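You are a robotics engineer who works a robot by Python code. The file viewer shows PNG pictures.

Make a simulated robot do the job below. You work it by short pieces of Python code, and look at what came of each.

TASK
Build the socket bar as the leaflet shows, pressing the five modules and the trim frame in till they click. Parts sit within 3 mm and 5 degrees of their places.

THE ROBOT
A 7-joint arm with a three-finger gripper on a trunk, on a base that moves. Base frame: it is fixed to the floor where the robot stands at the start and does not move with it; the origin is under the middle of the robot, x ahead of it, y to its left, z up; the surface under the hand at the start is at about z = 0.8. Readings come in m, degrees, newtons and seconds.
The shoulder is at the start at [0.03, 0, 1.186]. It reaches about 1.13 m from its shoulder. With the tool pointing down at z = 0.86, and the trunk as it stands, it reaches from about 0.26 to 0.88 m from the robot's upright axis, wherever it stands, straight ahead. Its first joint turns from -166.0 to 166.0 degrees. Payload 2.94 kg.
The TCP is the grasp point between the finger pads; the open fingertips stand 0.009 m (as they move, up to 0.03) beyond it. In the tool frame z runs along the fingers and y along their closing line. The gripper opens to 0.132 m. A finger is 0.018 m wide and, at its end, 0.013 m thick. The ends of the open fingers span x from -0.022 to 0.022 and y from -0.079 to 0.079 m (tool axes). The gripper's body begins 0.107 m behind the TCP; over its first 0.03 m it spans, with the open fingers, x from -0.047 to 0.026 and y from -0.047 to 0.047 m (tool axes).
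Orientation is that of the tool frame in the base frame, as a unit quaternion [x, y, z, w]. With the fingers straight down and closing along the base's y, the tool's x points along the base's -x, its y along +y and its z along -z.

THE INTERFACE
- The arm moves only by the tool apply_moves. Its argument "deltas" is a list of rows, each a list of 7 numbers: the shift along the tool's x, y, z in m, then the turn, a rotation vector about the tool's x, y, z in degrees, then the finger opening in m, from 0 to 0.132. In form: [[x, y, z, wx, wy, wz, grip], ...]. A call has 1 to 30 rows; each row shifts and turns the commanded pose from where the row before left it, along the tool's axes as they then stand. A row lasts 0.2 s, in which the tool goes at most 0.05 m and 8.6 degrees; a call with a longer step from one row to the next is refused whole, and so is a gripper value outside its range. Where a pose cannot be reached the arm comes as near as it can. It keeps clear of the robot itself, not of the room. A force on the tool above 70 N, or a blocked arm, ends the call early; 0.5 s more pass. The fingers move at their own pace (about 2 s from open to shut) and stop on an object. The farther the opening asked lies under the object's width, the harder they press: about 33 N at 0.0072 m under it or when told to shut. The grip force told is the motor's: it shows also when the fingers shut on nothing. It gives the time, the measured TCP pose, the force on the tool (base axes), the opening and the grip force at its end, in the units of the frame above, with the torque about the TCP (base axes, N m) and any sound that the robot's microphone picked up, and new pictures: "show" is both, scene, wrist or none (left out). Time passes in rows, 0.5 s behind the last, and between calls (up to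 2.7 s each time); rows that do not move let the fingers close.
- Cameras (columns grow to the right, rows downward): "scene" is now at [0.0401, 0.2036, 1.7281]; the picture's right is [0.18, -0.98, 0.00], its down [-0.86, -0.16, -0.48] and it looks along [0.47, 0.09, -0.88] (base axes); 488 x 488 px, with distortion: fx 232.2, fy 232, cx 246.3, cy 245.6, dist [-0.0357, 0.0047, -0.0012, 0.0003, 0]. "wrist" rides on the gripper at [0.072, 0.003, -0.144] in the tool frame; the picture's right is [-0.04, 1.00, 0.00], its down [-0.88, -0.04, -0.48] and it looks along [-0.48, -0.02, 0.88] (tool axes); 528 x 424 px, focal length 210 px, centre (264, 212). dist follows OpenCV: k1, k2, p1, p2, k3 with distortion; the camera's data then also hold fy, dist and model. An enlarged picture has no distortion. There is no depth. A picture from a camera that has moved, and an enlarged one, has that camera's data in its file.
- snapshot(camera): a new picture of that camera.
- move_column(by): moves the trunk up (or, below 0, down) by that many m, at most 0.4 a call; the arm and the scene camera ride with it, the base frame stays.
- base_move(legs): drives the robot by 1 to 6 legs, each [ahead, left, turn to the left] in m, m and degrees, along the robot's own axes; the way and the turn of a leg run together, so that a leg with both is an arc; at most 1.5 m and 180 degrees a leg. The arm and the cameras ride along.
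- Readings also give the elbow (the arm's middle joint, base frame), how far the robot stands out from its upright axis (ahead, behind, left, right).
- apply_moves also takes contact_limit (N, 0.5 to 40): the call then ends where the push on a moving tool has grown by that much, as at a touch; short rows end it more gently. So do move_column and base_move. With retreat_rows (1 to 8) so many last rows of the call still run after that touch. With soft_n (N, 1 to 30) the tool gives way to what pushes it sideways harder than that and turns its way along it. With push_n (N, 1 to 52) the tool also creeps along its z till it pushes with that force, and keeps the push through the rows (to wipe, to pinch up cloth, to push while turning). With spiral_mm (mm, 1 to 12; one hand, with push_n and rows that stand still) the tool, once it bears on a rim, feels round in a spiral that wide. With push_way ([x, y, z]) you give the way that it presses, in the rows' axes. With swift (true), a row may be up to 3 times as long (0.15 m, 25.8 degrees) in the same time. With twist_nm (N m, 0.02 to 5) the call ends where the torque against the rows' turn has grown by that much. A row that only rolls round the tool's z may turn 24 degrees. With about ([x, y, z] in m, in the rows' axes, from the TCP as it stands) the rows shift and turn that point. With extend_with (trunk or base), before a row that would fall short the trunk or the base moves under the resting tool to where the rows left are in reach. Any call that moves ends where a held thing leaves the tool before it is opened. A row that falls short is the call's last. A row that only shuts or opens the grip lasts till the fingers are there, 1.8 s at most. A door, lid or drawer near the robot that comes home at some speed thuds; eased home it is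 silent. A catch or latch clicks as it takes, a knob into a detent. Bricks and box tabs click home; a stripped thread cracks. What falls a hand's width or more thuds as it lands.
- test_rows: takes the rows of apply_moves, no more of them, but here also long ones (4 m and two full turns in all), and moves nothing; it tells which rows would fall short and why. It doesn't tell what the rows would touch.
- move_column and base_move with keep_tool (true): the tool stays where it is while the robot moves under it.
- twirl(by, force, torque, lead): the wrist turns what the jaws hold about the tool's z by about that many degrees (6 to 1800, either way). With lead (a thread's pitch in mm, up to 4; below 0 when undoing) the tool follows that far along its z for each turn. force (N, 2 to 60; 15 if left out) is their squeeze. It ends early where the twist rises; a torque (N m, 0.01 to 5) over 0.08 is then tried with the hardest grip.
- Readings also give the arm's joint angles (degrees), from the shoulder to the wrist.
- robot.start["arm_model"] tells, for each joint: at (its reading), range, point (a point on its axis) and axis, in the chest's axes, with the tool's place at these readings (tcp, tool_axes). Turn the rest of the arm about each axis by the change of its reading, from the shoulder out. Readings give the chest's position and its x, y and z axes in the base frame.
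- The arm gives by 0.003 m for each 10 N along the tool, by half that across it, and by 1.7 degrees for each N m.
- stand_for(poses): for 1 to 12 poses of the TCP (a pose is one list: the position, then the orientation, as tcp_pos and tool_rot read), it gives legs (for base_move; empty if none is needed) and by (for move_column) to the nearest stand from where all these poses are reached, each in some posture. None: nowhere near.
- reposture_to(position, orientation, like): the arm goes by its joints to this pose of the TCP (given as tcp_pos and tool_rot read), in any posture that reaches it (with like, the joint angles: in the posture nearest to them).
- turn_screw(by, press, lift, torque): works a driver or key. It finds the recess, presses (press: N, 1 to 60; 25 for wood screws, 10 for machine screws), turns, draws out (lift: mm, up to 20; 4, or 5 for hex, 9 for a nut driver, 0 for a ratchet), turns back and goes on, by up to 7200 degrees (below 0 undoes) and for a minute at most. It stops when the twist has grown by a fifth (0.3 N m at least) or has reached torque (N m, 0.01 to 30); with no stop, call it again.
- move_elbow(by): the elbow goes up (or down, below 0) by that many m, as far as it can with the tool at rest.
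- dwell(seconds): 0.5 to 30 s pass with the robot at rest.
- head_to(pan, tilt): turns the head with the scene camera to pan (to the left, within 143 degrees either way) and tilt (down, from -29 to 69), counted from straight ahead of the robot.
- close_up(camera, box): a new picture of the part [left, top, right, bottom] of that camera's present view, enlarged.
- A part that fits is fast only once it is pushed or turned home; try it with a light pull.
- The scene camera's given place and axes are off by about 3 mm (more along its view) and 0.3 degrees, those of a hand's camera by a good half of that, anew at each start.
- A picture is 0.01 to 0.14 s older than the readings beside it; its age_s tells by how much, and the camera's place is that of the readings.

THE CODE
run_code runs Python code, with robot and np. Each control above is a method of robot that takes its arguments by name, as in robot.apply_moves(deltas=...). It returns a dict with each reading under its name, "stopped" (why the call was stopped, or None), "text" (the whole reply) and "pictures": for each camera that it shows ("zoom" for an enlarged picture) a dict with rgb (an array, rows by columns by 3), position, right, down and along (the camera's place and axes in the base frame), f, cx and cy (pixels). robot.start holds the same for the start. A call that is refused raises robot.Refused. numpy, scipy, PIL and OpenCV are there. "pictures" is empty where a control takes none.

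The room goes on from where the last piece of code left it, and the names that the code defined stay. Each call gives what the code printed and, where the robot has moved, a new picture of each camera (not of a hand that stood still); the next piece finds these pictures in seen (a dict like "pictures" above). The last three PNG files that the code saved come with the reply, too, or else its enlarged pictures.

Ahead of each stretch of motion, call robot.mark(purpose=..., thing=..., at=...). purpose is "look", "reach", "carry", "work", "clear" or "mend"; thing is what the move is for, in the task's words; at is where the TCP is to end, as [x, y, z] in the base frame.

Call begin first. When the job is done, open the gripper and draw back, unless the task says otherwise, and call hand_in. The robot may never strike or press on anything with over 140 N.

Request:
begin()

```text
The code runs in /workdir/runs/start0.
time: 0.0
tcp_pos: [0.498, -0.0102, 1.1357]
tool_rot: [0.0, 1.0, -0.001, -0.001]
wrist_force: [-0.3, 0.1, -0.6]
moment: [0.01, 0.01, 0.0]
grip_width: 0.1322
grip_force: 0.0
joint angles: [1.3, -1.5, 19.4, 107.2, 0.0, 54.8, -1.3]
elbow: [0.1303, -0.0028, 1.6082]
trunk travel left (down, up): [-0.25, 0.29]
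robot x, y, heading: [-0.0006, 0.0027, 0.1]
stands out: [0.549, 0.27, 0.288, 0.27]
chest position: [0.0036, 0.0019, 1.1854]
chest axes: [[1.0, 0.0, -0.0034], [0.0, 1.0, -0.0009], [0.0034, 0.0009, 1.0]]
head pan, tilt: [10.6, 61.2]
at 0 s; pictures: scene, wrist
```

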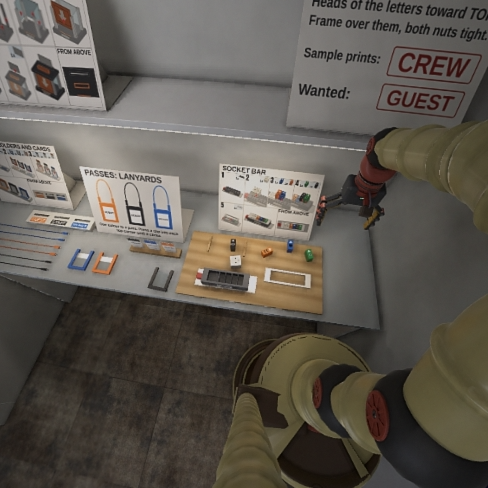

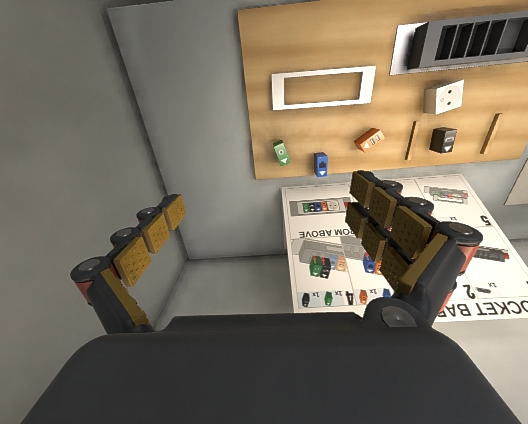

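```python
from PIL import Image
import os
def save(p,name):
    Image.fromarray(p['rgb']).save(name)
r=robot.close_up(camera='scene',box=[212,155,330,245]); save(r['pictures']['zoom'],'a.png'); print(r['text'])
r=robot.close_up(camera='scene',box=[170,215,330,325]); save(r['pictures']['zoom'],'b.png'); print(r['text'])
r=robot.close_up(camera='wrist',box=[270,165,528,335]); 
Image.fromarray(r['pictures']['zoom']['rgb']).rotate(180).save('c.png'); print(r['text'])
print(robot.start.keys()); print(robot.start['arm_model'])
print({k:(v if k!='rgb' else v.shape) for k,v in r['pictures']['zoom'].items()})
```

```text
4.10 times; it has an f, cx and cy of its own
3.02 times; it has an f, cx and cy of its own
2.05 times; it has an f, cx and cy of its own
dict_keys(['stopped', 'text', 'time', 'tcp_pos', 'tool_rot', 'wrist_force', 'moment', 'grip_width', 'grip_force', 'joint angles', 'elbow', 'trunk travel left (down, up)', 'robot x, y, heading', 'stands out', 'chest position', 'chest axes', 'head pan, tilt', 'pictures', 'arm_model'])
{'at': [1.34, -1.54, 19.39, 107.23, 0.0, 54.78, -1.35], 'range': [[-164.0, 164.0], [-84.0, 118.0], [-26.0, 95.0], [2.0, 147.0], [-164.0, 164.0], [-115.0, 115.0], [-172.0, 172.0]], 'point': [[0.0265, -0.0009, -0.1768], [0.0259, -0.0011, 0.0012], [0.0192, -0.0011, 0.2247], [0.1266, -0.0038, 0.4251], [0.2587, -0.0069, 0.3837], [0.4888, -0.0121, 0.2231], [0.4892, -0.0121, 0.1531]], 'axis': [[0.0034, 0.0009, -1.0], [0.0234, 0.9997, 0.001], [0.0234, 0.9997, 0.001], [0.0234, 0.9997, 0.001], [0.82, -0.0187, -0.572], [0.0234, 0.9997, 0.001], [0.0057, 0.0009, -1.0]], 'slides': [False, False, False, False, False, False, False], 'tcp': [0.4904, -0.0119, -0.0449], 'tool_axes': [[-1.0, -0.0001, -0.0057], [-0.0001, 1.0, 0.0009], [0.0057, 0.0009, -1.0]]}
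{'position': array([ 0.4257, -0.0042,  1.2795]), 'right': array([ 4.310e-02,  9.991e-01, -4.000e-04]), 'down': array([ 0.8787, -0.0376,  0.4757]), 'along': array([ 0.4752, -0.0209, -0.8796]), 'f': 430.1, 'cx': -12.3, 'cy': 134.2, 'age_s': 0.041, 'rgb': (424, 528, 3)}
at 0 s; pictures: a.png, b.png, c.png
```

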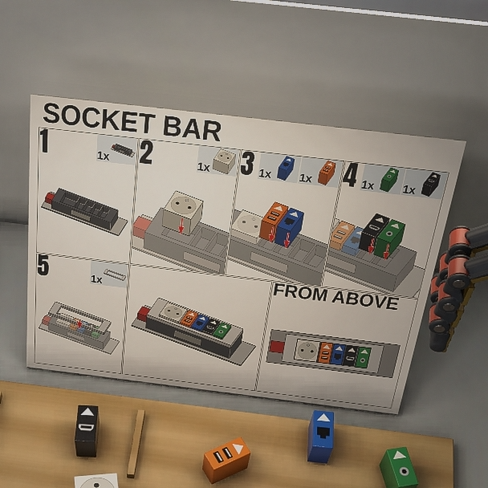

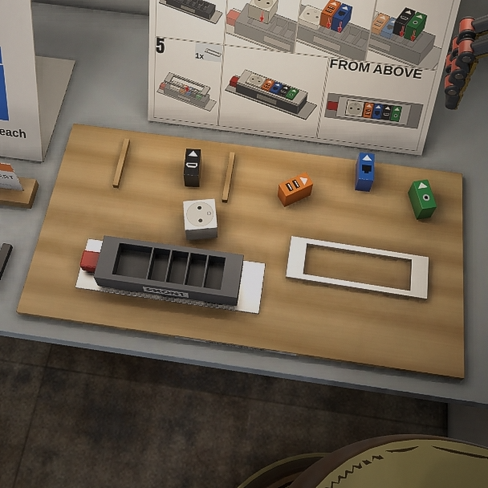

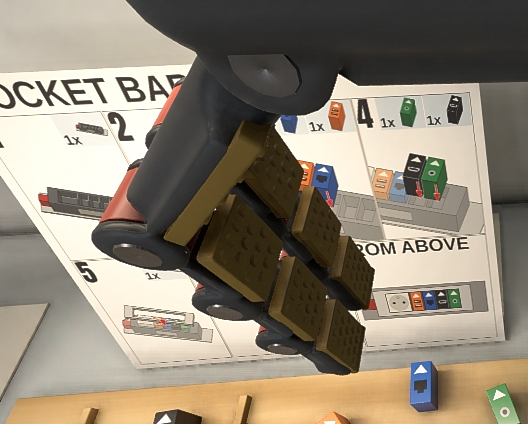

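```python
import cv2
def zoom(cam,box,name,rot=0,scale=2):
    r=robot.close_up(camera=cam,box=box); p=r['pictures']['zoom']
    im=Image.fromarray(p['rgb'])
    if scale!=1: im=im.resize((int(im.width*scale),int(im.height*scale)),Image.LANCZOS)
    if rot: im=im.rotate(rot,expand=True)
    im.save(name); return p
zoom('scene',[215,165,290,240],'a.png')
zoom('scene',[255,168,328,241],'b.png')
zoom('wrist',[280,175,368,246],'c.png',180)
```

```text
at 0 s; pictures: a.png, b.png, c.png
```

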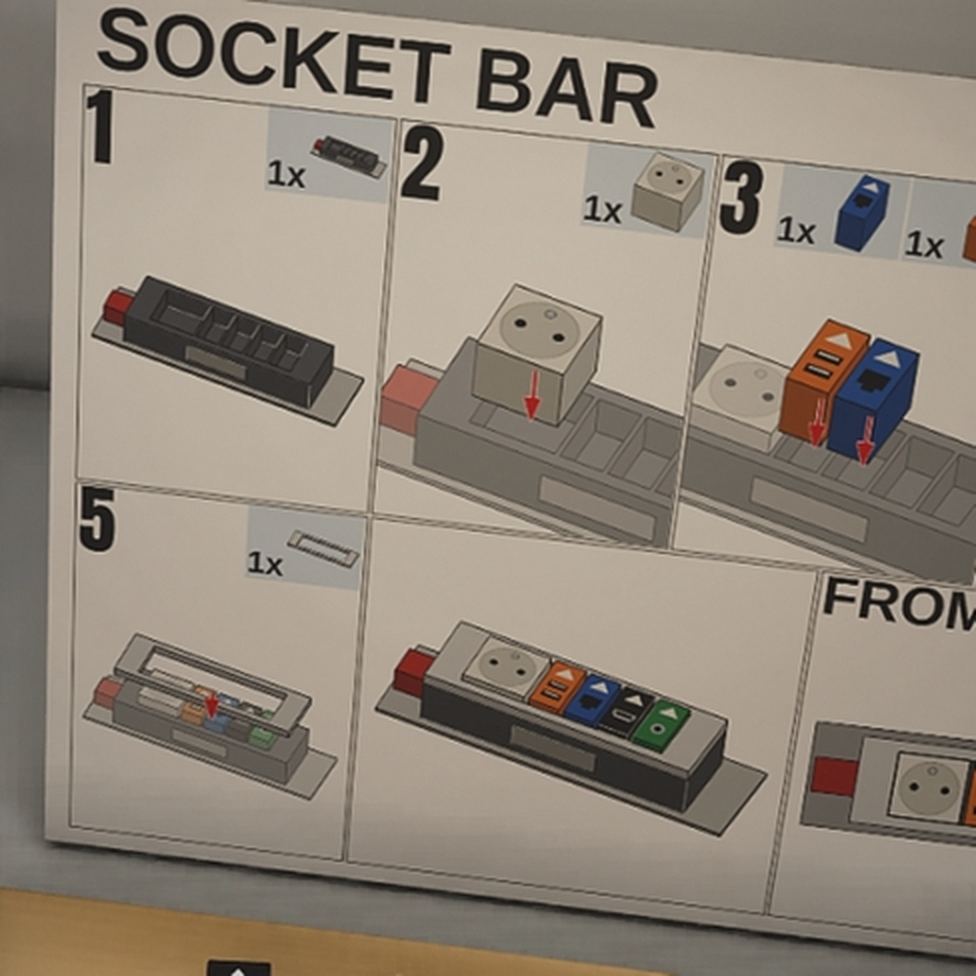

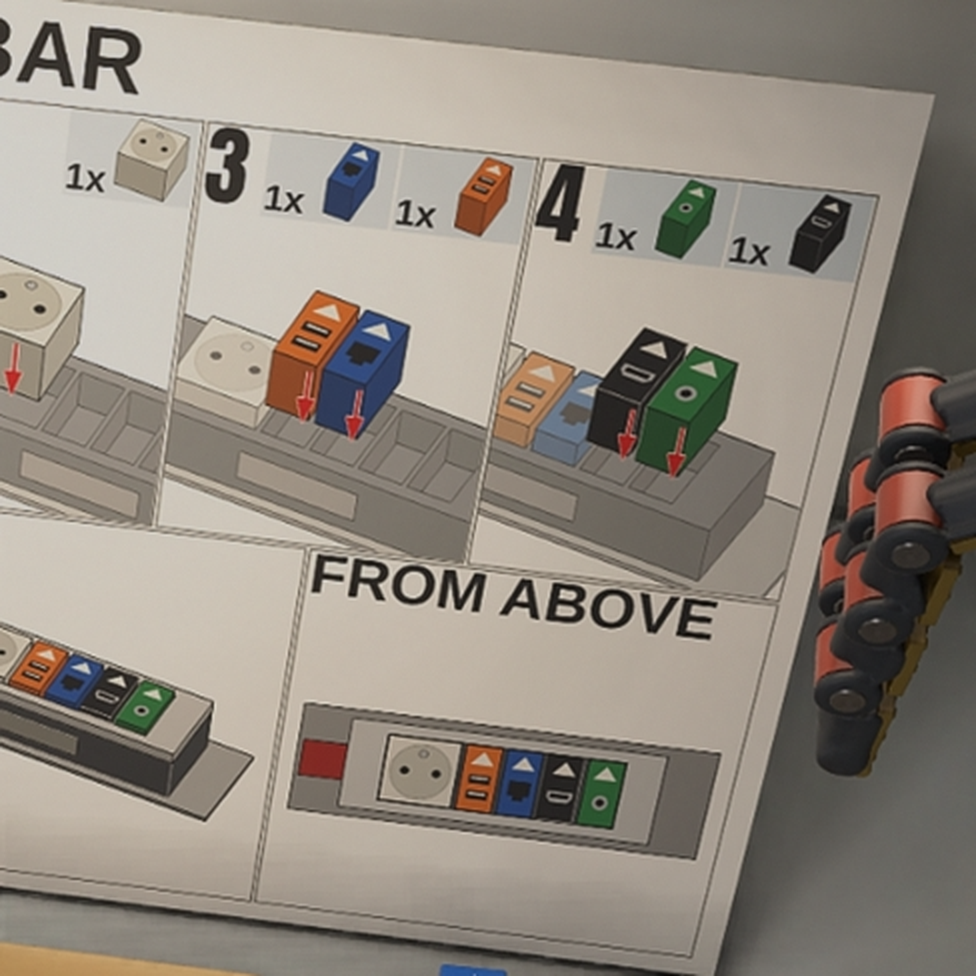

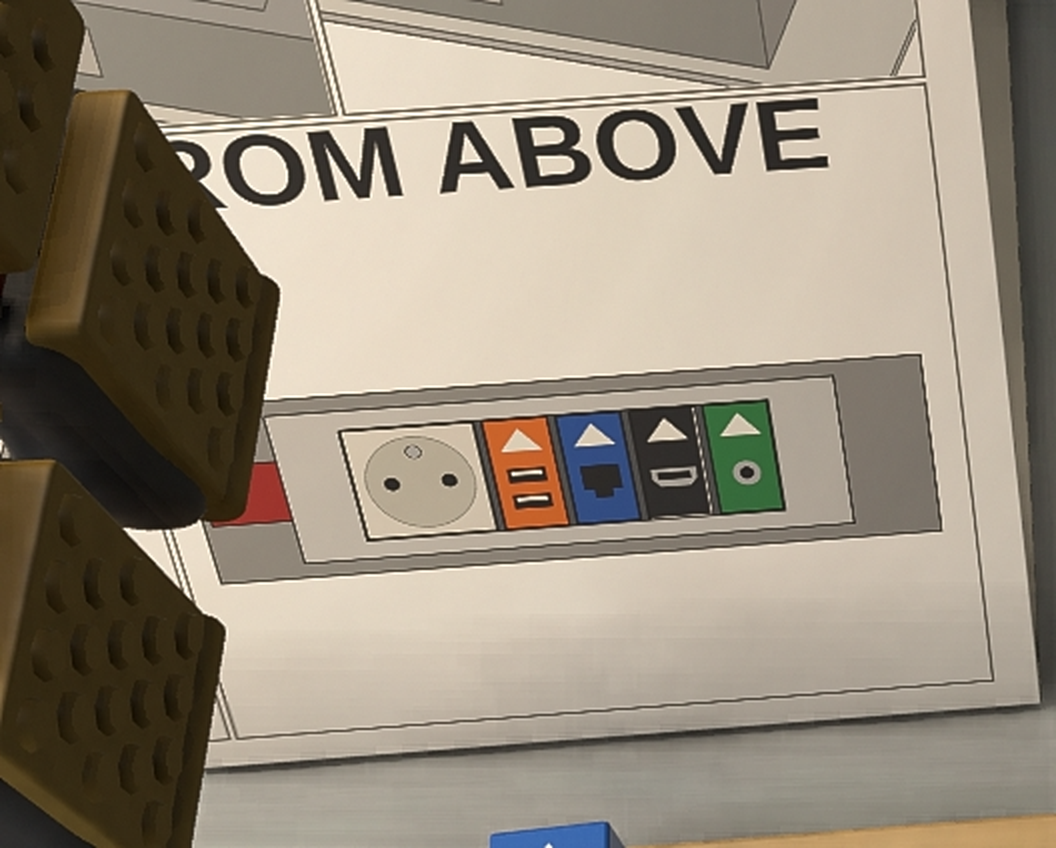

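```python
Z={}
Z['s_bar']=zoom('scene',[188,238,268,318],'a.png')
Z['w_bar']=zoom('wrist',[385,0,528,115],'b.png')
Z['w_sock']=zoom('wrist',[400,70,510,165],'c.png')
for k,p in Z.items(): print(k,{a:b for a,b in p.items() if a!='rgb'},p['rgb'].shape)
print({a:b for a,b in robot.start['pictures']['scene'].items() if a!='rgb'})
print({a:b for a,b in robot.start['pictures']['wrist'].items() if a!='rgb'})
```

```text
s_bar {'position': array([0.0401, 0.2036, 1.7281]), 'right': array([ 1.844e-01, -9.829e-01,  3.000e-04]), 'down': array([-0.8626, -0.162 , -0.4792]), 'along': array([ 0.471 ,  0.0881, -0.8777]), 'f': 1407.1, 'cx': 355.7, 'cy': 45.8, 'age_s': 0.014} (488, 488, 3)
w_bar {'position': array([ 0.4257, -0.0042,  1.2795]), 'right': array([ 4.310e-02,  9.991e-01, -4.000e-04]), 'down': array([ 0.8787, -0.0376,  0.4757]), 'along': array([ 0.4752, -0.0209, -0.8796]), 'f': 774.8, 'cx': -445.4, 'cy': 781.6, 'age_s': 0.041} (424, 528, 3)
w_sock {'position': array([ 0.4257, -0.0042,  1.2795]), 'right': array([ 4.310e-02,  9.991e-01, -4.000e-04]), 'down': array([ 0.8787, -0.0376,  0.4757]), 'along': array([ 0.4752, -0.0209, -0.8796]), 'f': 937.9, 'cx': -588.5, 'cy': 633.8, 'age_s': 0.041} (424, 528, 3)
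{'position': array([0.0401, 0.2036, 1.7281]), 'right': array([ 1.844e-01, -9.829e-01,  3.000e-04]), 'down': array([-0.8626, -0.162 , -0.4792]), 'along': array([ 0.471 ,  0.0881, -0.8777]), 'f': 232.2, 'cx': 246.3, 'cy': 245.6, 'fy': 232.0, 'dist': array([-0.0357,  0.0047, -0.0012,  0.0003,  0.    ]), 'model': 'radial', 'age_s': 0.014}
{'position': array([ 0.4257, -0.0042,  1.2795]), 'right': array([ 4.310e-02,  9.991e-01, -4.000e-04]), 'down': array([ 0.8787, -0.0376,  0.4757]), 'along': array([ 0.4752, -0.0209, -0.8796]), 'f': 210.1, 'cx': 264.0, 'cy': 212.0, 'age_s': 0.041}
at 0 s; pictures: a.png, b.png, c.png
```

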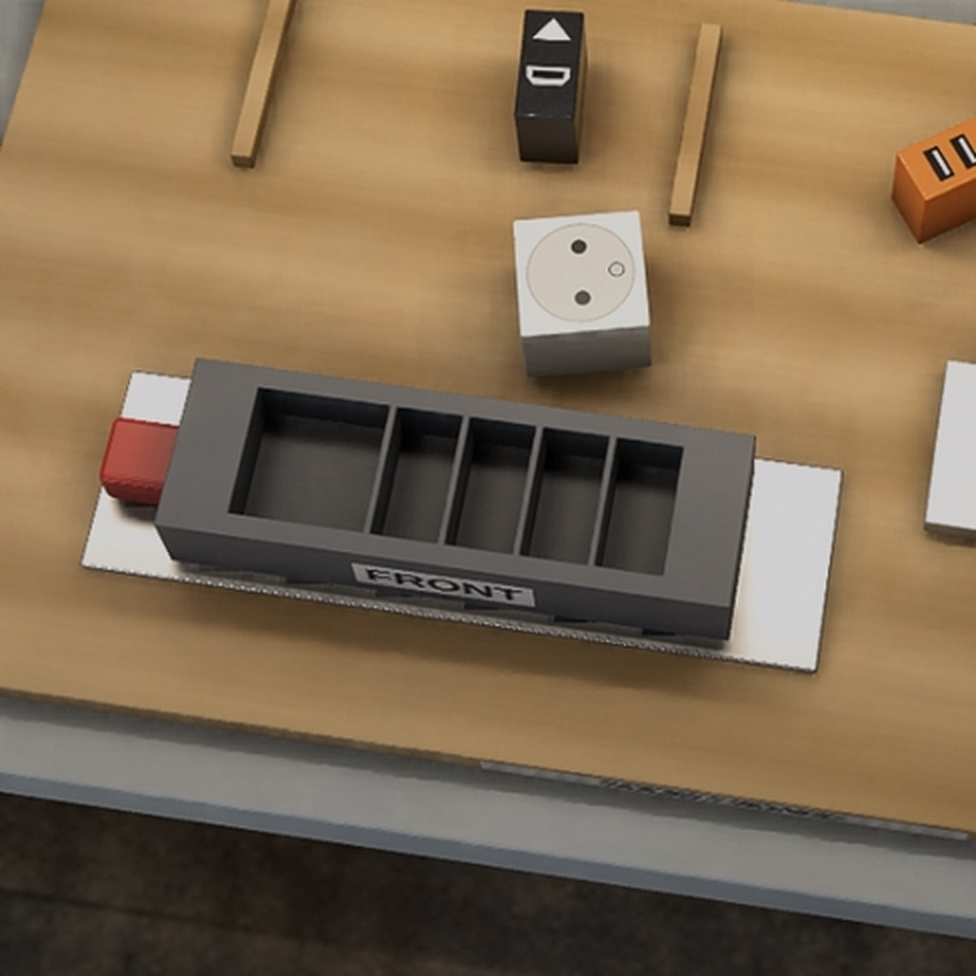

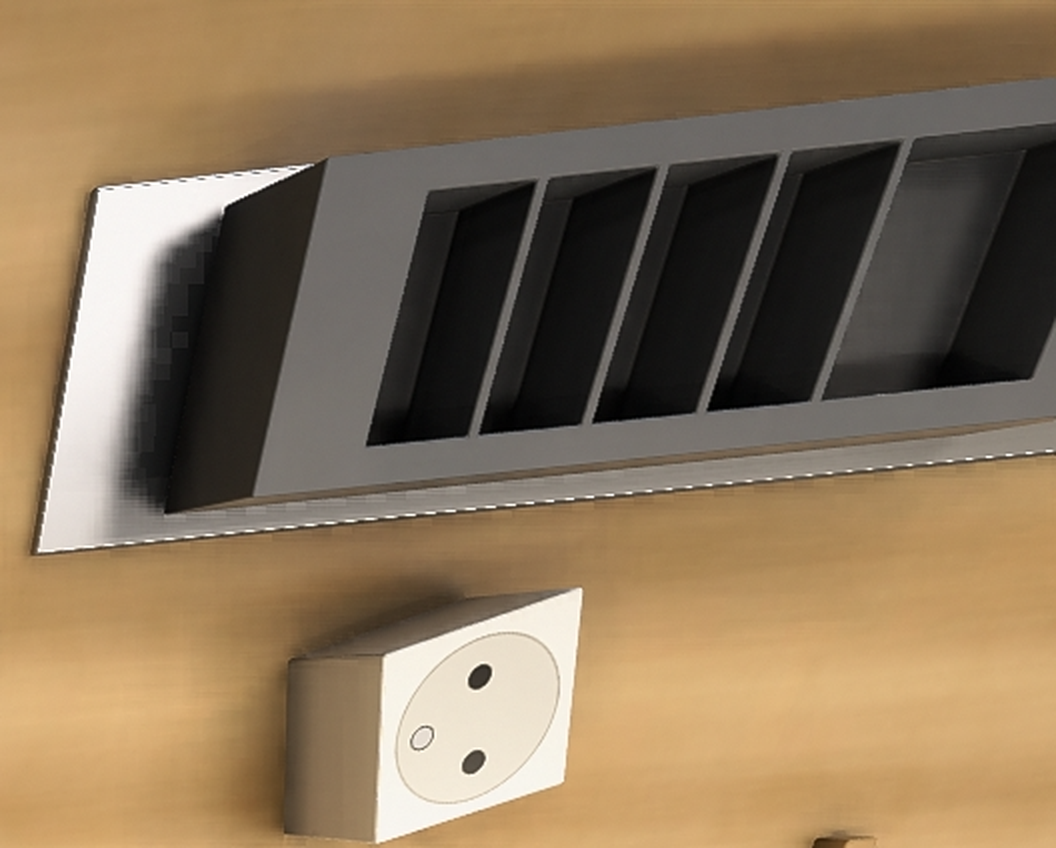

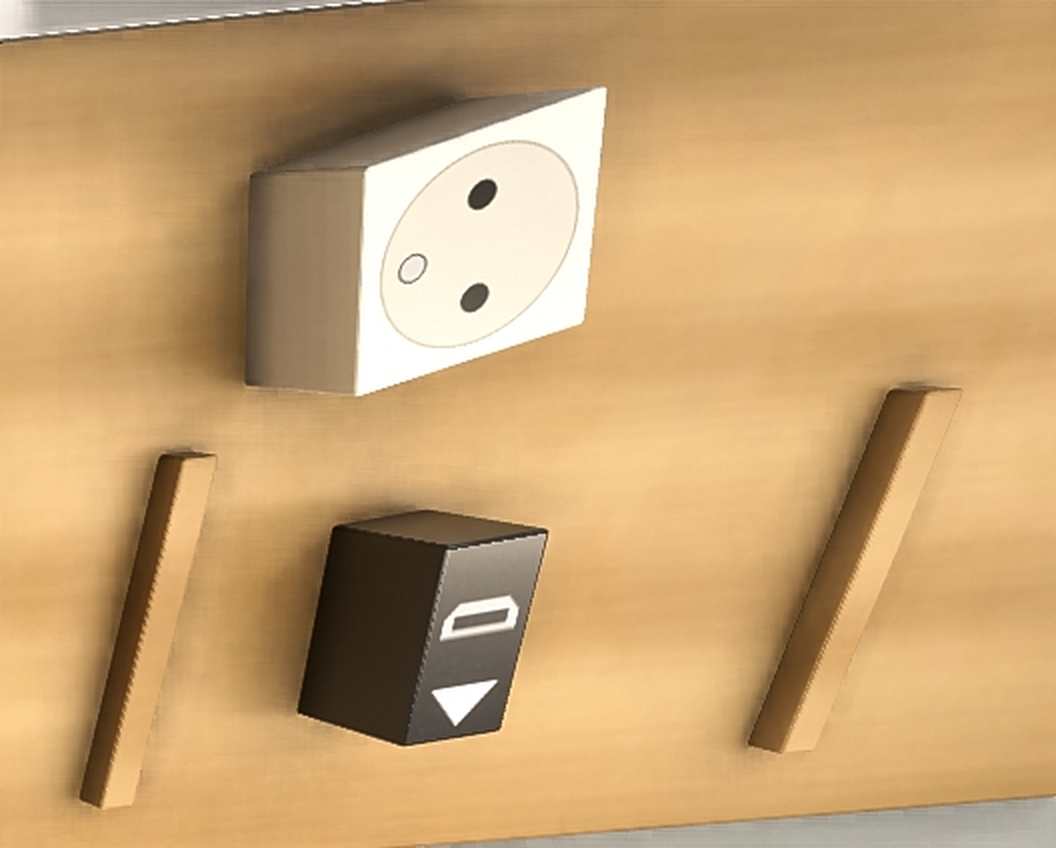

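```python
Z['s_rest']=zoom('scene',[250,228,330,308],'a.png')
Z['w_mods']=zoom('wrist',[265,105,395,190],'b.png')
Z['w_frame']=zoom('wrist',[262,45,388,135],'c.png')
```

```text
at 0 s; pictures: a.png, b.png, c.png
```

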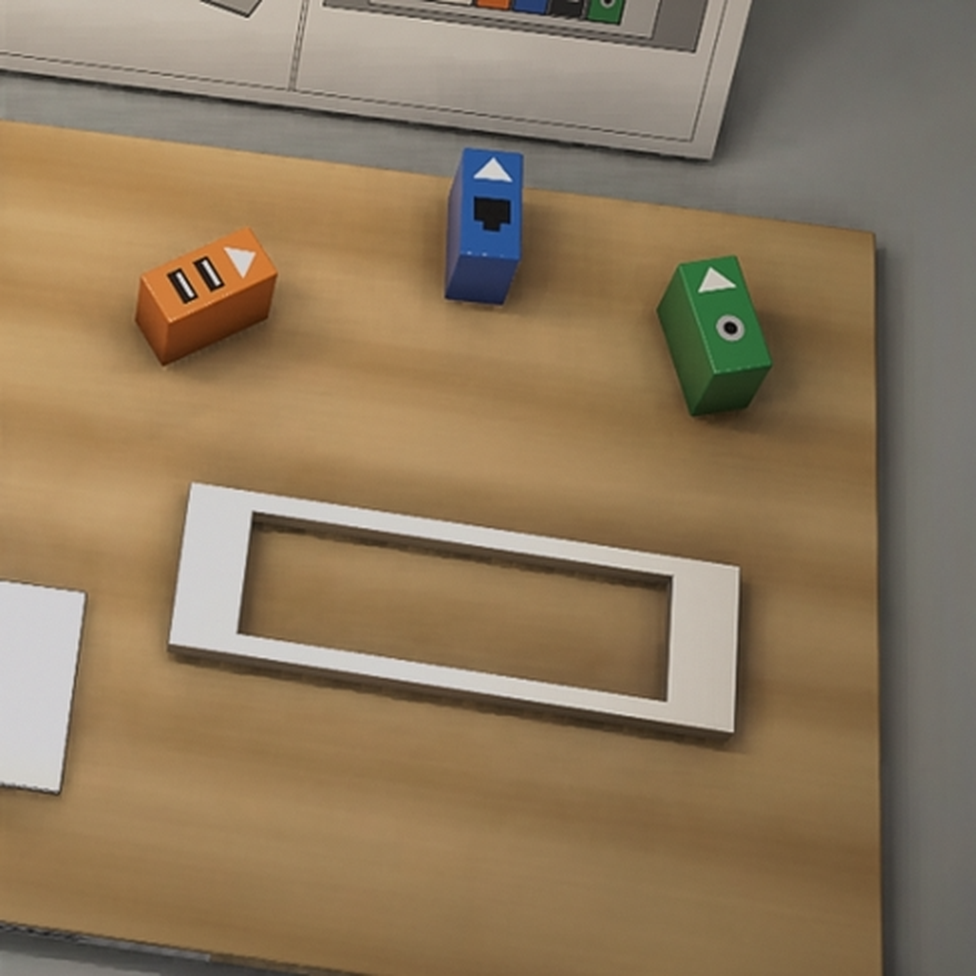

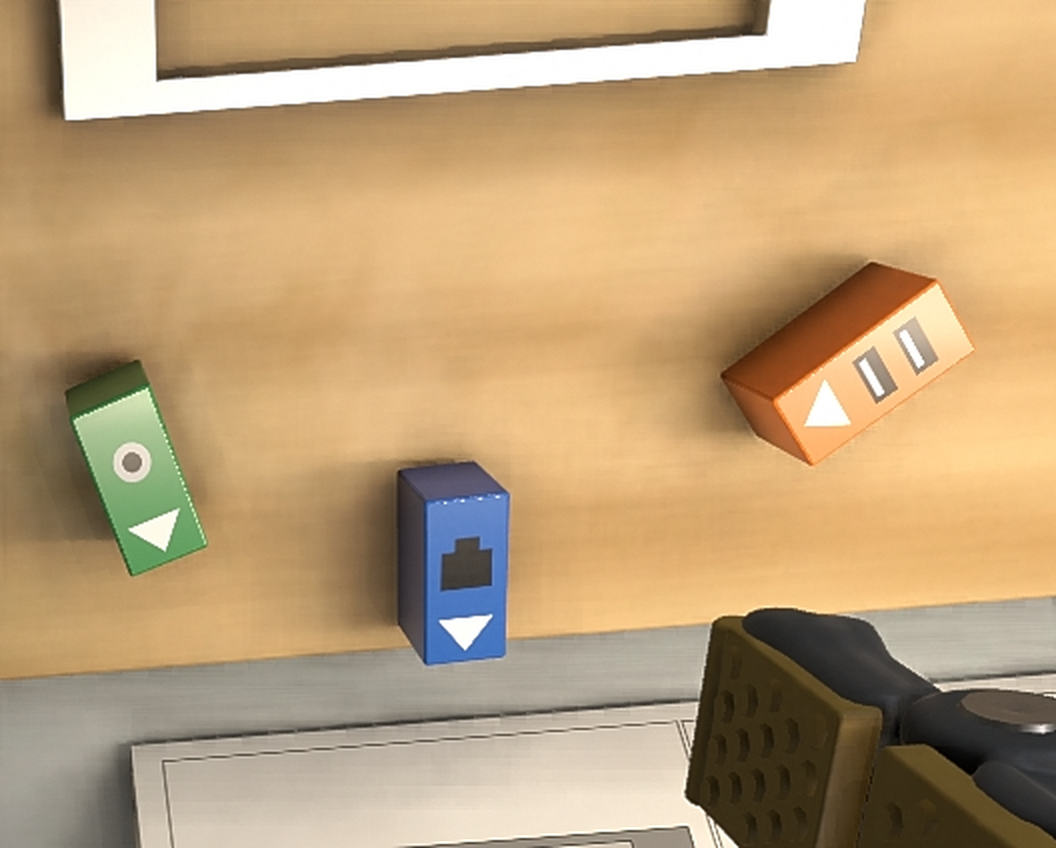

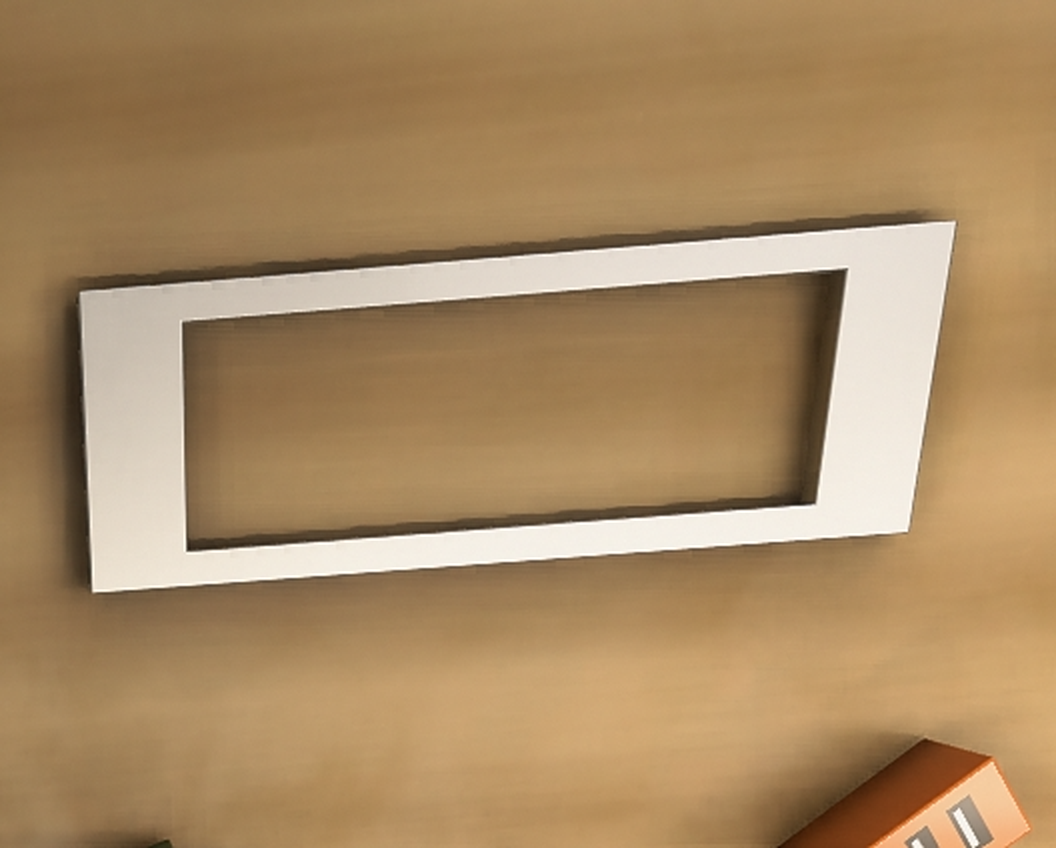

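```python
np.set_printoptions(precision=4,suppress=True,linewidth=150)
def ray(p,uv,s=2):
    u,v=uv[0]/s,uv[1]/s
    d=p['along']+p['right']*(u-p['cx'])/p['f']+p['down']*(v-p['cy'])/p['f']
    return np.array(p['position']),d/np.linalg.norm(d)
def tri(obs):
    A=np.zeros((3,3));b=np.zeros(3);rs=[]
    for k,uv in obs:
        o,d=ray(Z[k],uv);M=np.eye(3)-np.outer(d,d);A+=M;b+=M@o;rs.append((o,M))
    x=np.linalg.solve(A,b)
    return x,[round(1000*np.linalg.norm(M@(x-o)),1) for o,M in rs]
def onz(k,uv,z):
    o,d=ray(Z[k] if isinstance(k,str) else k,uv);return o+d*(z-o[2])/d[2]
C={
'h_fr':[('s_bar',(731,607)),('w_bar',(328,158))],
'h_br':[('s_bar',(756,435)),('w_bar',(253,497))],
'p_fr':[('s_bar',(665,575)),('w_bar',(429,191))],
'p_br':[('s_bar',(684,447)),('w_bar',(366,446))],
'p_bl':[('s_bar',(259,387)),('w_bar',(1032,378))],
'pl_fr':[('s_bar',(816,669)),('w_bar',(97,188))],
'pl_br':[('s_bar',(842,470)),('w_bar',(37,552))],
's_fr':[('s_bar',(650,325)),('w_sock',(366,168))],
's_fl':[('s_bar',(521,336)),('w_sock',(606,87))],
's_bl':[('s_bar',(513,220)),('w_sock',(583,322))],
's_br':[('s_bar',(639,211)),('w_sock',(357,396))],
's_fr_bot':[('s_bar',(651,365)),('w_sock',(251,174))],
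'k_fr':[('s_bar',(577,118)),('w_sock',(446,547))],
'k_fl':[('s_bar',(515,115)),('w_sock',(549,531))],
'k_bl':[('s_bar',(526,10)),('w_sock',(499,730))],
'k_br':[('s_bar',(584,12)),('w_sock',(405,745))],
'k_fr_bot':[('s_bar',(578,163)),('w_sock',(333,527))],
'o1':[('s_rest',(139,276)),('w_mods',(975,348))],
'o2':[('s_rest',(249,227)),('w_mods',(811,465))],
'o3':[('s_rest',(277,272)),('w_mods',(774,400))],
'o4':[('s_rest',(166,322)),('w_mods',(937,281))],
'o4_bot':[('s_rest',(163,364)),('w_mods',(872,262))],
'b_bl':[('s_rest',(464,149)),('w_mods',(505,657))],
'b_br':[('s_rest',(523,153)),('w_mods',(425,664))],
'b_fr':[('s_rest',(519,258)),('w_mods',(426,501))],
'b_fl':[('s_rest',(459,254)),('w_mods',(509,493))],
'g_bl':[('s_rest',(679,264)),('w_mods',(207,545))],
'g_br':[('s_rest',(736,255)),('w_mods',(133,576))],
'g_fr':[('s_rest',(771,364)),('w_mods',(73,419))],
'g_fl':[('s_rest',(712,374)),('w_mods',(149,387))],
'f_bl':[('s_rest',(191,483)),('w_frame',(909,532))],
'f_br':[('s_rest',(739,567)),('w_frame',(93,592))],
'f_fr':[('s_rest',(734,732)),('w_frame',(80,293))],
'f_fl':[('s_rest',(168,644)),('w_frame',(955,221))],
'fi_bl':[('s_rest',(252,512)),('w_frame',(817,504))],
'fi_br':[('s_rest',(673,575)),('w_frame',(187,551))],
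'fi_fr':[('s_rest',(667,701)),('w_frame',(183,321))],
'fi_fl':[('s_rest',(237,633)),('w_frame',(848,268))],
}
P={}
for k,o in C.items():
    P[k],e=tri(o);print(k,P[k],e)
```

```text
h_fr [0.329  0.2534 0.8509] [np.float64(4.3), np.float64(4.3)]
h_br [0.3884 0.2555 0.8521] [np.float64(3.9), np.float64(3.9)]
p_fr [0.3354 0.2762 0.8515] [np.float64(4.2), np.float64(4.2)]
p_br [0.3799 0.2781 0.8519] [np.float64(3.9), np.float64(3.9)]
p_bl [0.3742 0.4218 0.8519] [np.float64(3.1), np.float64(3.1)]
pl_fr [0.3244 0.2237 0.8156] [np.float64(4.1), np.float64(4.1)]
pl_br [0.3948 0.2263 0.8174] [np.float64(4.0), np.float64(4.0)]
s_fr [0.4215 0.2975 0.8507] [np.float64(3.5), np.float64(3.5)]
s_fl [0.4097 0.3398 0.8499] [np.float64(3.4), np.float64(3.4)]
s_bl [0.4512 0.3514 0.8509] [np.float64(2.9), np.float64(2.9)]
s_br [0.4627 0.3093 0.8517] [np.float64(3.4), np.float64(3.4)]
s_fr_bot [0.4214 0.2979 0.8162] [np.float64(3.5), np.float64(3.5)]
k_fr [0.4933 0.3374 0.8535] [np.float64(3.0), np.float64(3.0)]
k_fl [0.4912 0.3594 0.852 ] [np.float64(2.9), np.float64(2.9)]
k_bl [0.5333 0.3644 0.8526] [np.float64(2.6), np.float64(2.6)]
k_br [0.5354 0.3434 0.8541] [np.float64(2.6), np.float64(2.6)]
k_fr_bot [0.4937 0.3387 0.8177] [np.float64(3.0), np.float64(3.0)]
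o1 [0.501  0.2253 0.8519] [np.float64(3.3), np.float64(3.3)]
o2 [0.5263 0.19   0.8546] [np.float64(3.4), np.float64(3.4)]
o3 [0.5104 0.1781 0.8545] [np.float64(3.5), np.float64(3.5)]
o4 [0.4856 0.2135 0.8506] [np.float64(3.4), np.float64(3.4)]
o4_bot [0.485  0.2125 0.8185] [np.float64(3.5), np.float64(3.5)]
b_bl [0.5706 0.1189 0.858 ] [np.float64(3.9), np.float64(3.9)]
b_br [0.5713 0.0982 0.86  ] [np.float64(3.5), np.float64(3.5)]
b_fr [0.5306 0.0957 0.8563] [np.float64(3.7), np.float64(3.7)]
b_fl [0.5297 0.1164 0.8543] [np.float64(4.0), np.float64(4.0)]
g_bl [0.5386 0.0412 0.8569] [np.float64(4.5), np.float64(4.5)]
g_br [0.5451 0.0224 0.8586] [np.float64(4.8), np.float64(4.8)]
g_fr [0.5076 0.0077 0.8526] [np.float64(5.1), np.float64(5.1)]
g_fl [0.5014 0.0267 0.8498] [np.float64(4.9), np.float64(4.9)]
f_bl [0.4391 0.1966 0.8239] [np.float64(4.2), np.float64(4.2)]
f_br [0.4438 0.0081 0.8205] [np.float64(5.3), np.float64(5.3)]
f_fr [0.3848 0.0064 0.8178] [np.float64(5.4), np.float64(5.4)]
f_fl [0.38   0.196  0.8209] [np.float64(4.2), np.float64(4.2)]
fi_bl [0.4324 0.1745 0.8236] [np.float64(4.5), np.float64(4.5)]
fi_br [0.4361 0.0303 0.8219] [np.float64(5.1), np.float64(5.1)]
fi_fr [0.3911 0.0292 0.8196] [np.float64(5.2), np.float64(5.2)]
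fi_fl [0.3876 0.1737 0.8227] [np.float64(4.4), np.float64(4.4)]
at 0 s; pictures: none, as the robot has not moved
```

```python
Z['w_f2']=zoom('wrist',[330,160,490,290],'a.png')
Z['w_f1']=zoom('wrist',[60,180,220,310],'b.png')
Z['s_f']=zoom('scene',[305,150,395,240],'c.png')
S0=robot.start['pictures']['scene'];W0=robot.start['pictures']['wrist']
def sray(uv,p=S0):
    K=np.array([[p['f'],0,p['cx']],[0,p['fy'],p['cy']],[0,0,1]])
    q=cv2.undistortPoints(np.array([[uv]],float),K,np.array(p['dist']))[0,0]
    d=p['along']+p['right']*q[0]+p['down']*q[1];return np.array(p['position']),d/np.linalg.norm(d)
def tri2(a,b):
    A=np.zeros((3,3));B=np.zeros(3)
    for o,d in (a,b):
        M=np.eye(3)-np.outer(d,d);A+=M;B+=M@o
    return np.linalg.solve(A,B)
print('leaflet bottom right',tri2(sray((309,241)),ray(W0,(281,187),1)))
print('leaflet top right',tri2(sray((325,175)),ray(W0,(293,335),1)))
o,d=ray(W0,(187,258),1);print('bench back corner',o+d*(0.8-o[2])/d[2])
for uv in [(300,141),(200,130)]:
    o,d=sray(uv)
    print([ (o+d*(z-o[2])/d[2]) for z in (1.0,1.1,1.2,1.3)])
```

```text
leaflet bottom right [0.6032 0.0243 0.826 ]
leaflet top right [0.7456 0.0278 1.0842]
bench back corner [ 0.8288 -0.2487  0.8   ]
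[array([1.0391, 0.1293, 1.    ]), array([0.9019, 0.1395, 1.1   ]), array([0.7647, 0.1497, 1.2   ]), array([0.6275, 0.1599, 1.3   ])]
[array([1.0314, 0.6235, 1.    ]), array([0.8953, 0.5658, 1.1   ]), array([0.7591, 0.5081, 1.2   ]), array([0.623 , 0.4505, 1.3   ])]
at 0 s; pictures: a.png, b.png, c.png
```

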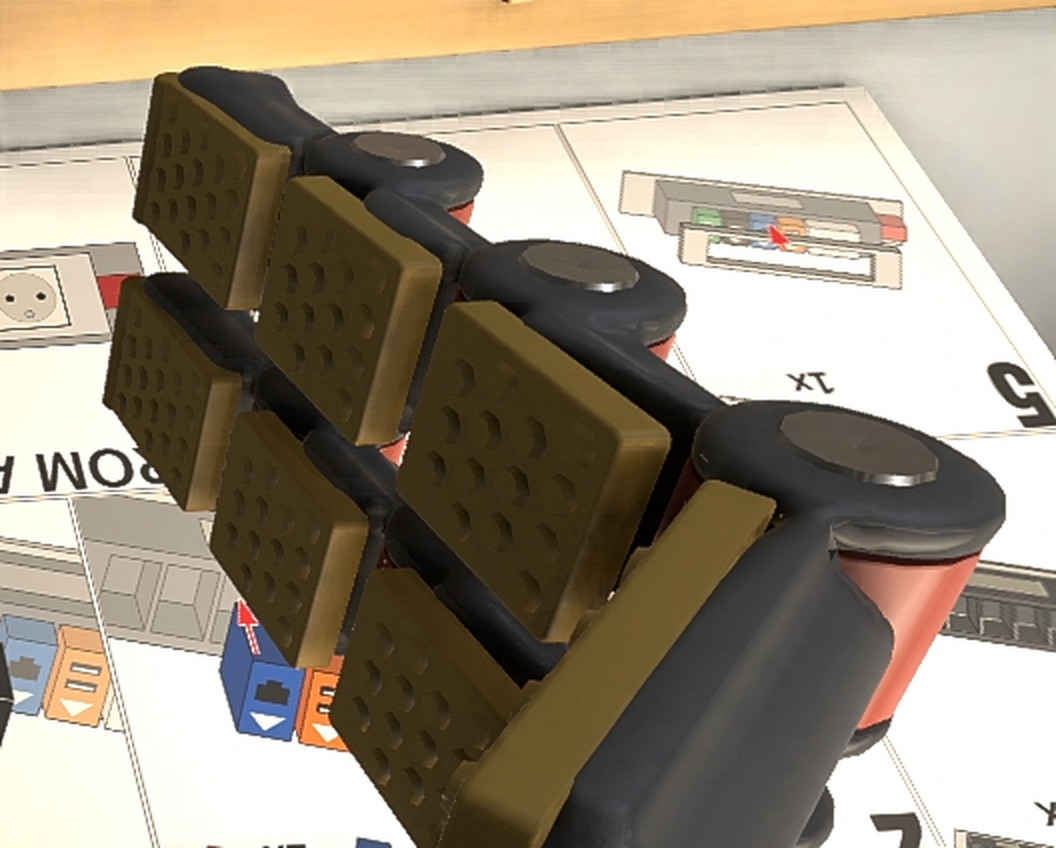

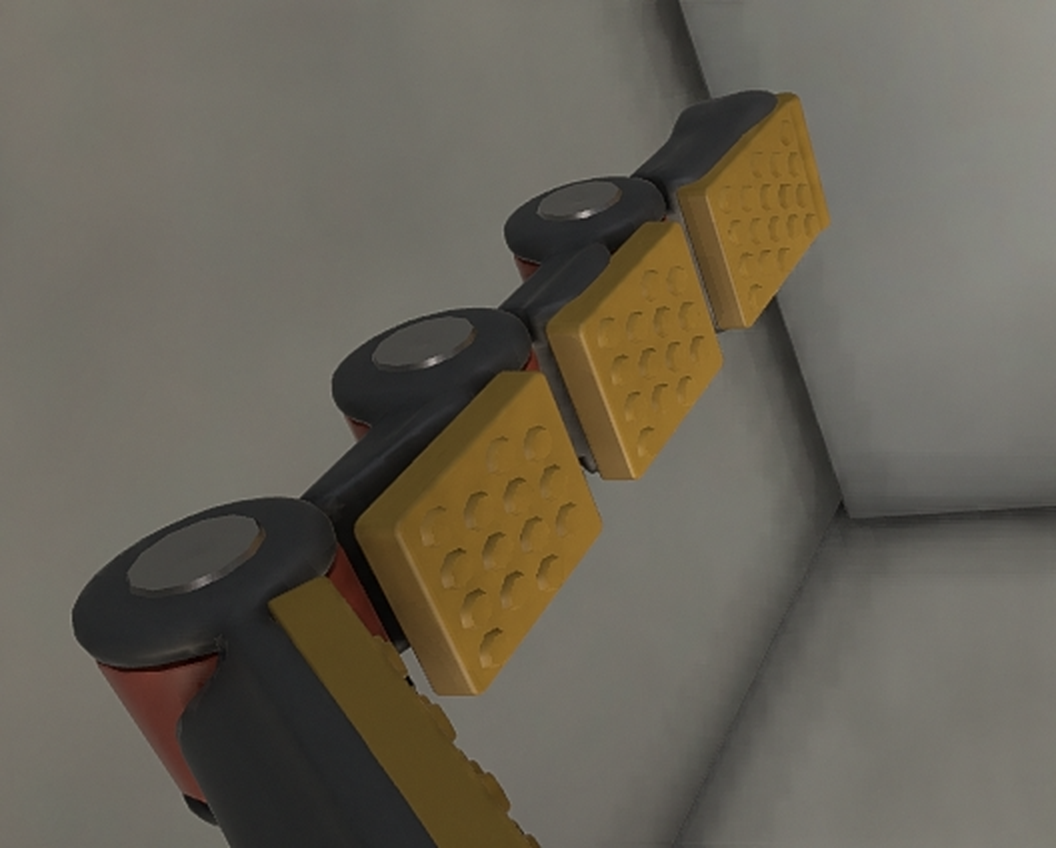

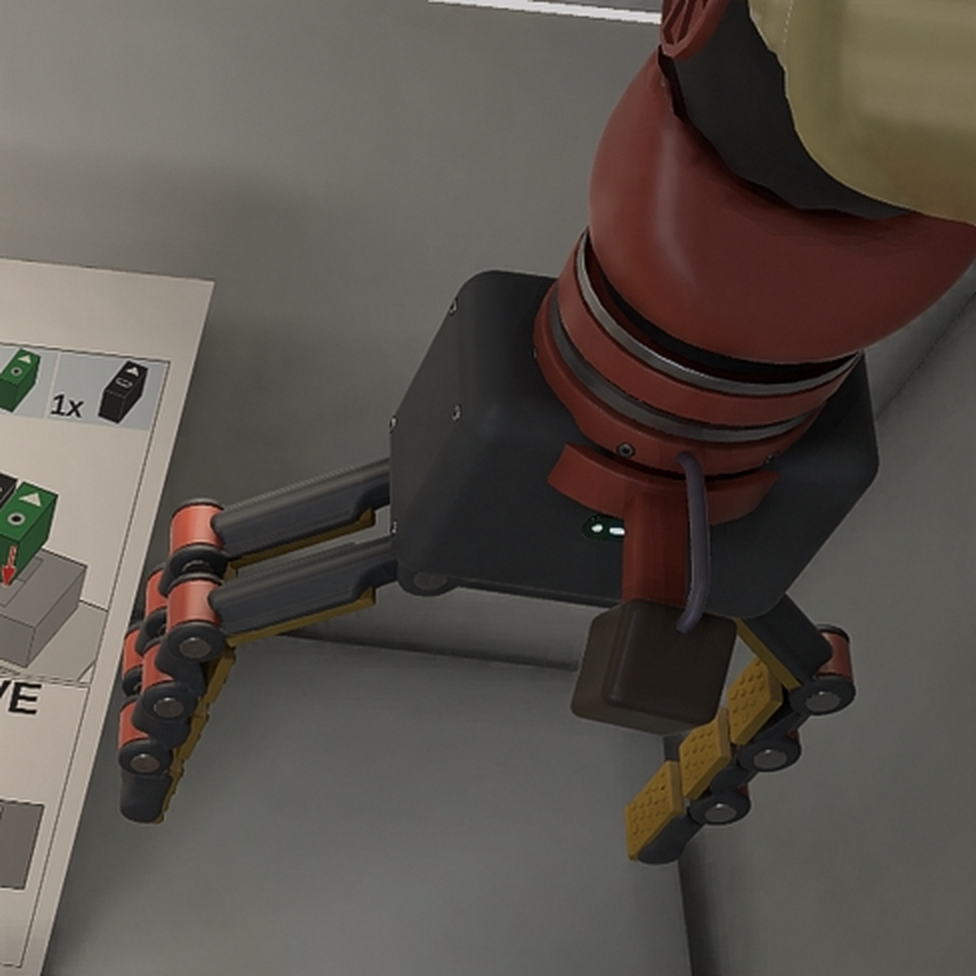

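```python
from scipy.spatial.transform import Rotation as Rot, Slerp
from scipy.special import comb
last=robot.start
LOG=[]
def Ryaw(y): return Rot.from_euler('z',y,degrees=True)*Rot.from_matrix(np.diag([-1.,1,-1]))
def pose(r=None):
    r=r or last; return np.array(r['tcp_pos'],float),Rot.from_quat(r['tool_rot'])
def yawof(R):
    M=R.as_matrix();return np.degrees(np.arctan2(-M[0,1],M[1,1]))
def tilt(R):
    return np.degrees(R.as_matrix()[:2,2])
def rows_from(poses,grips,start=None):
    p,R=start or pose();rows=[]
    for (q,Q),g in zip(poses,grips):
        rows.append([*R.inv().apply(q-p),*(R.inv()*Q).as_rotvec(degrees=True),float(g)]);p,R=q,Q
    return [[float(x) for x in r] for r in rows]
def plan(ctrl,Rt,g0,g1=None,vmax=0.04,wmax=7.5,nmin=3,rspan=(0,1),gspan=(0,0.7),start=None):
    # Bezier from the present pose through control points, eased at both ends
    p0,R0=start or pose();pts=np.array([p0]+[np.array(c,float) for c in ctrl]);k=len(pts)-1
    t=np.linspace(0,1,400);B=sum(comb(k,i)*(t**i*(1-t)**(k-i))[:,None]*pts[i] for i in range(k+1))
    L=np.r_[0,np.cumsum(np.linalg.norm(np.diff(B,axis=0),axis=1))];Ln=L/max(L[-1],1e-9) if L[-1]>1e-9 else t
    sl=Slerp([0,1],Rot.concatenate([R0,Rt]));g1=g0 if g1 is None else g1
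    for n in range(nmin,31):
        u=np.arange(1,n+1)/n;s=0.35*u+0.65*(3*u**2-2*u**3)
        ps=np.stack([np.interp(s,Ln,B[:,i]) for i in range(3)],1)
        ur=np.clip((u-rspan[0])/(rspan[1]-rspan[0]),0,1);sr=0.5*ur+0.5*(3*ur**2-2*ur**3)
        gs=g0+(g1-g0)*np.clip((u-gspan[0])/(gspan[1]-gspan[0]),0,1)
        rows=rows_from([(q,sl(min(1,x))) for q,x in zip(ps,sr)],gs,(p0,R0));A=np.array(rows)
        if np.linalg.norm(A[:,:3],axis=1).max()<=vmax and np.linalg.norm(A[:,3:6],axis=1).max()<=wmax: break
    return rows
def do(rows,**kw):
    global last
    r=robot.apply_moves(deltas=rows,**kw);last=r;LOG.append(r);p,R=pose(r)
    print(r['text'].split('joint angles')[0] if False else '',end='')
    print('t',r['time'],'pos',p,'yaw %.2f'%yawof(R),'tilt',tilt(R),'F',r['wrist_force'],'M',r['moment'],'w',r['grip_width'],'gf',r['grip_force'],'stop',r['stopped'])
    known={'stopped','text','time','tcp_pos','tool_rot','wrist_force','moment','grip_width','grip_force','joint angles','elbow','trunk travel left (down, up)','robot x, y, heading','stands out','chest position','chest axes','head pan, tilt','pictures'}
    for k in r:
        if k not in known: print('  ',k,':',r[k])
    return r
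POSE={}
for k in Z: POSE[k]=pose(robot.start)
def zz(key,cam,box,name,rot=0):
    Z[key]=zoom(cam,box,name,rot);POSE[key]=pose();return Z[key]
# open fingertip corners in the tool frame
p0,R0=pose()
for k,uv,y in [('w_f2',(155,75),.0661),('w_f2',(134,215),.0661),('w_f2',(122,280),.0661),('w_f2',(104,402),.0661),('w_f1',(797,95),-.0661),('w_f1',(830,225),-.0661)]:
    o,d=ray(Z[k],uv);o=R0.inv().apply(o-p0);d=R0.inv().apply(d);print(o+d*(y-o[1])/d[1])
tgt=[0.436,0.3245,0.925]
rows=plan([[0.45,0.27,1.05],tgt],Ryaw(-74.4),0.132,0.058)
print(len(rows),robot.test_rows(deltas=rows)['text'])
robot.mark(purpose='reach',thing='white socket module',at=[0.436,0.3245,0.865])
r=do(rows);print(r['text'])
```

```text
[ 0.0246  0.0661 -0.001 ]
[ 0.0086  0.0661 -0.0015]
[ 0.0002  0.0661 -0.0011]
[-0.0159  0.0661 -0.0017]
[ 0.0047 -0.0661  0.0175]
[-0.0144 -0.0661  0.0176]
14 every row is in reach
t 3.4 pos [0.4355 0.3243 0.9267] yaw -74.47 tilt [0.0475 0.2518] F [-0.3, -0.6, 0.5] M [0.04, -0.04, -0.02] w 0.0579 gf 0.0 stop None
   joints allow a turn about the tool's z of : [60.0, -280.0]
time: 3.4
tcp_pos: [0.4355, 0.3243, 0.9267]
tool_rot: [0.605, 0.796, 0.002, -0.001]
wrist_force: [-0.3, -0.6, 0.5]
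moment: [0.04, -0.04, -0.02]
grip_width: 0.0579
grip_force: 0.0
joint angles: [-38.6, 16.5, 30.4, 100.6, 0.1, 32.0, 112.9]
elbow: [0.2295, 0.1592, 1.5248]
joints allow a turn about the tool's z of: [60.0, -280.0]
trunk travel left (down, up): [-0.25, 0.29]
robot x, y, heading: [-0.0006, 0.0027, 0.1]
stands out: [0.501, 0.27, 0.418, 0.27]
chest position: [0.004, 0.0044, 1.1859]
chest axes: [[1.0, 0.0, -0.0035], [0.0, 1.0, -0.0033], [0.0035, 0.0033, 1.0]]
head pan, tilt: [10.6, 61.2]
at 3 s; pictures: scene, wrist
```

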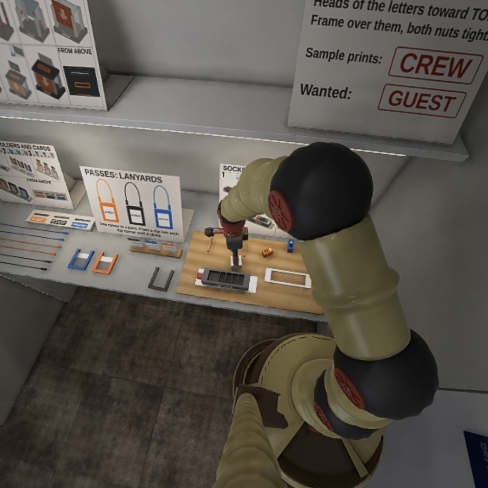

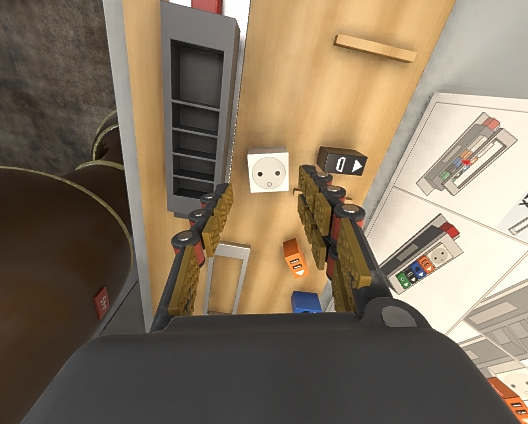

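```python
zz('w2_a','wrist',[140,0,270,104],'a.png')
zz('w2_b','wrist',[135,95,290,220],'b.png')
zz('w2_c','wrist',[215,125,375,253],'c.png')
for k in ['w_bar','w2_a']:
    p,R=POSE[k];c=Z[k];print(R.inv().apply(c['position']-p),R.inv().apply(c['right']),R.inv().apply(c['down']),R.inv().apply(c['along']))
print(last['tool_rot'],last['tcp_pos'])
```

```text
[ 0.0726  0.0057 -0.1437] [-0.0431  0.9991 -0.0017] [-0.8777 -0.0386 -0.4774] [-0.477  -0.0191  0.8787]
[ 0.074   0.0024 -0.1421] [-0.0413  0.9991 -0.0033] [-0.8783 -0.0379 -0.4766] [-0.4763 -0.0167  0.8792]
[0.605, 0.796, 0.002, -0.001] [0.4355, 0.3243, 0.9267]
at 3 s; pictures: a.png, b.png, c.png
```

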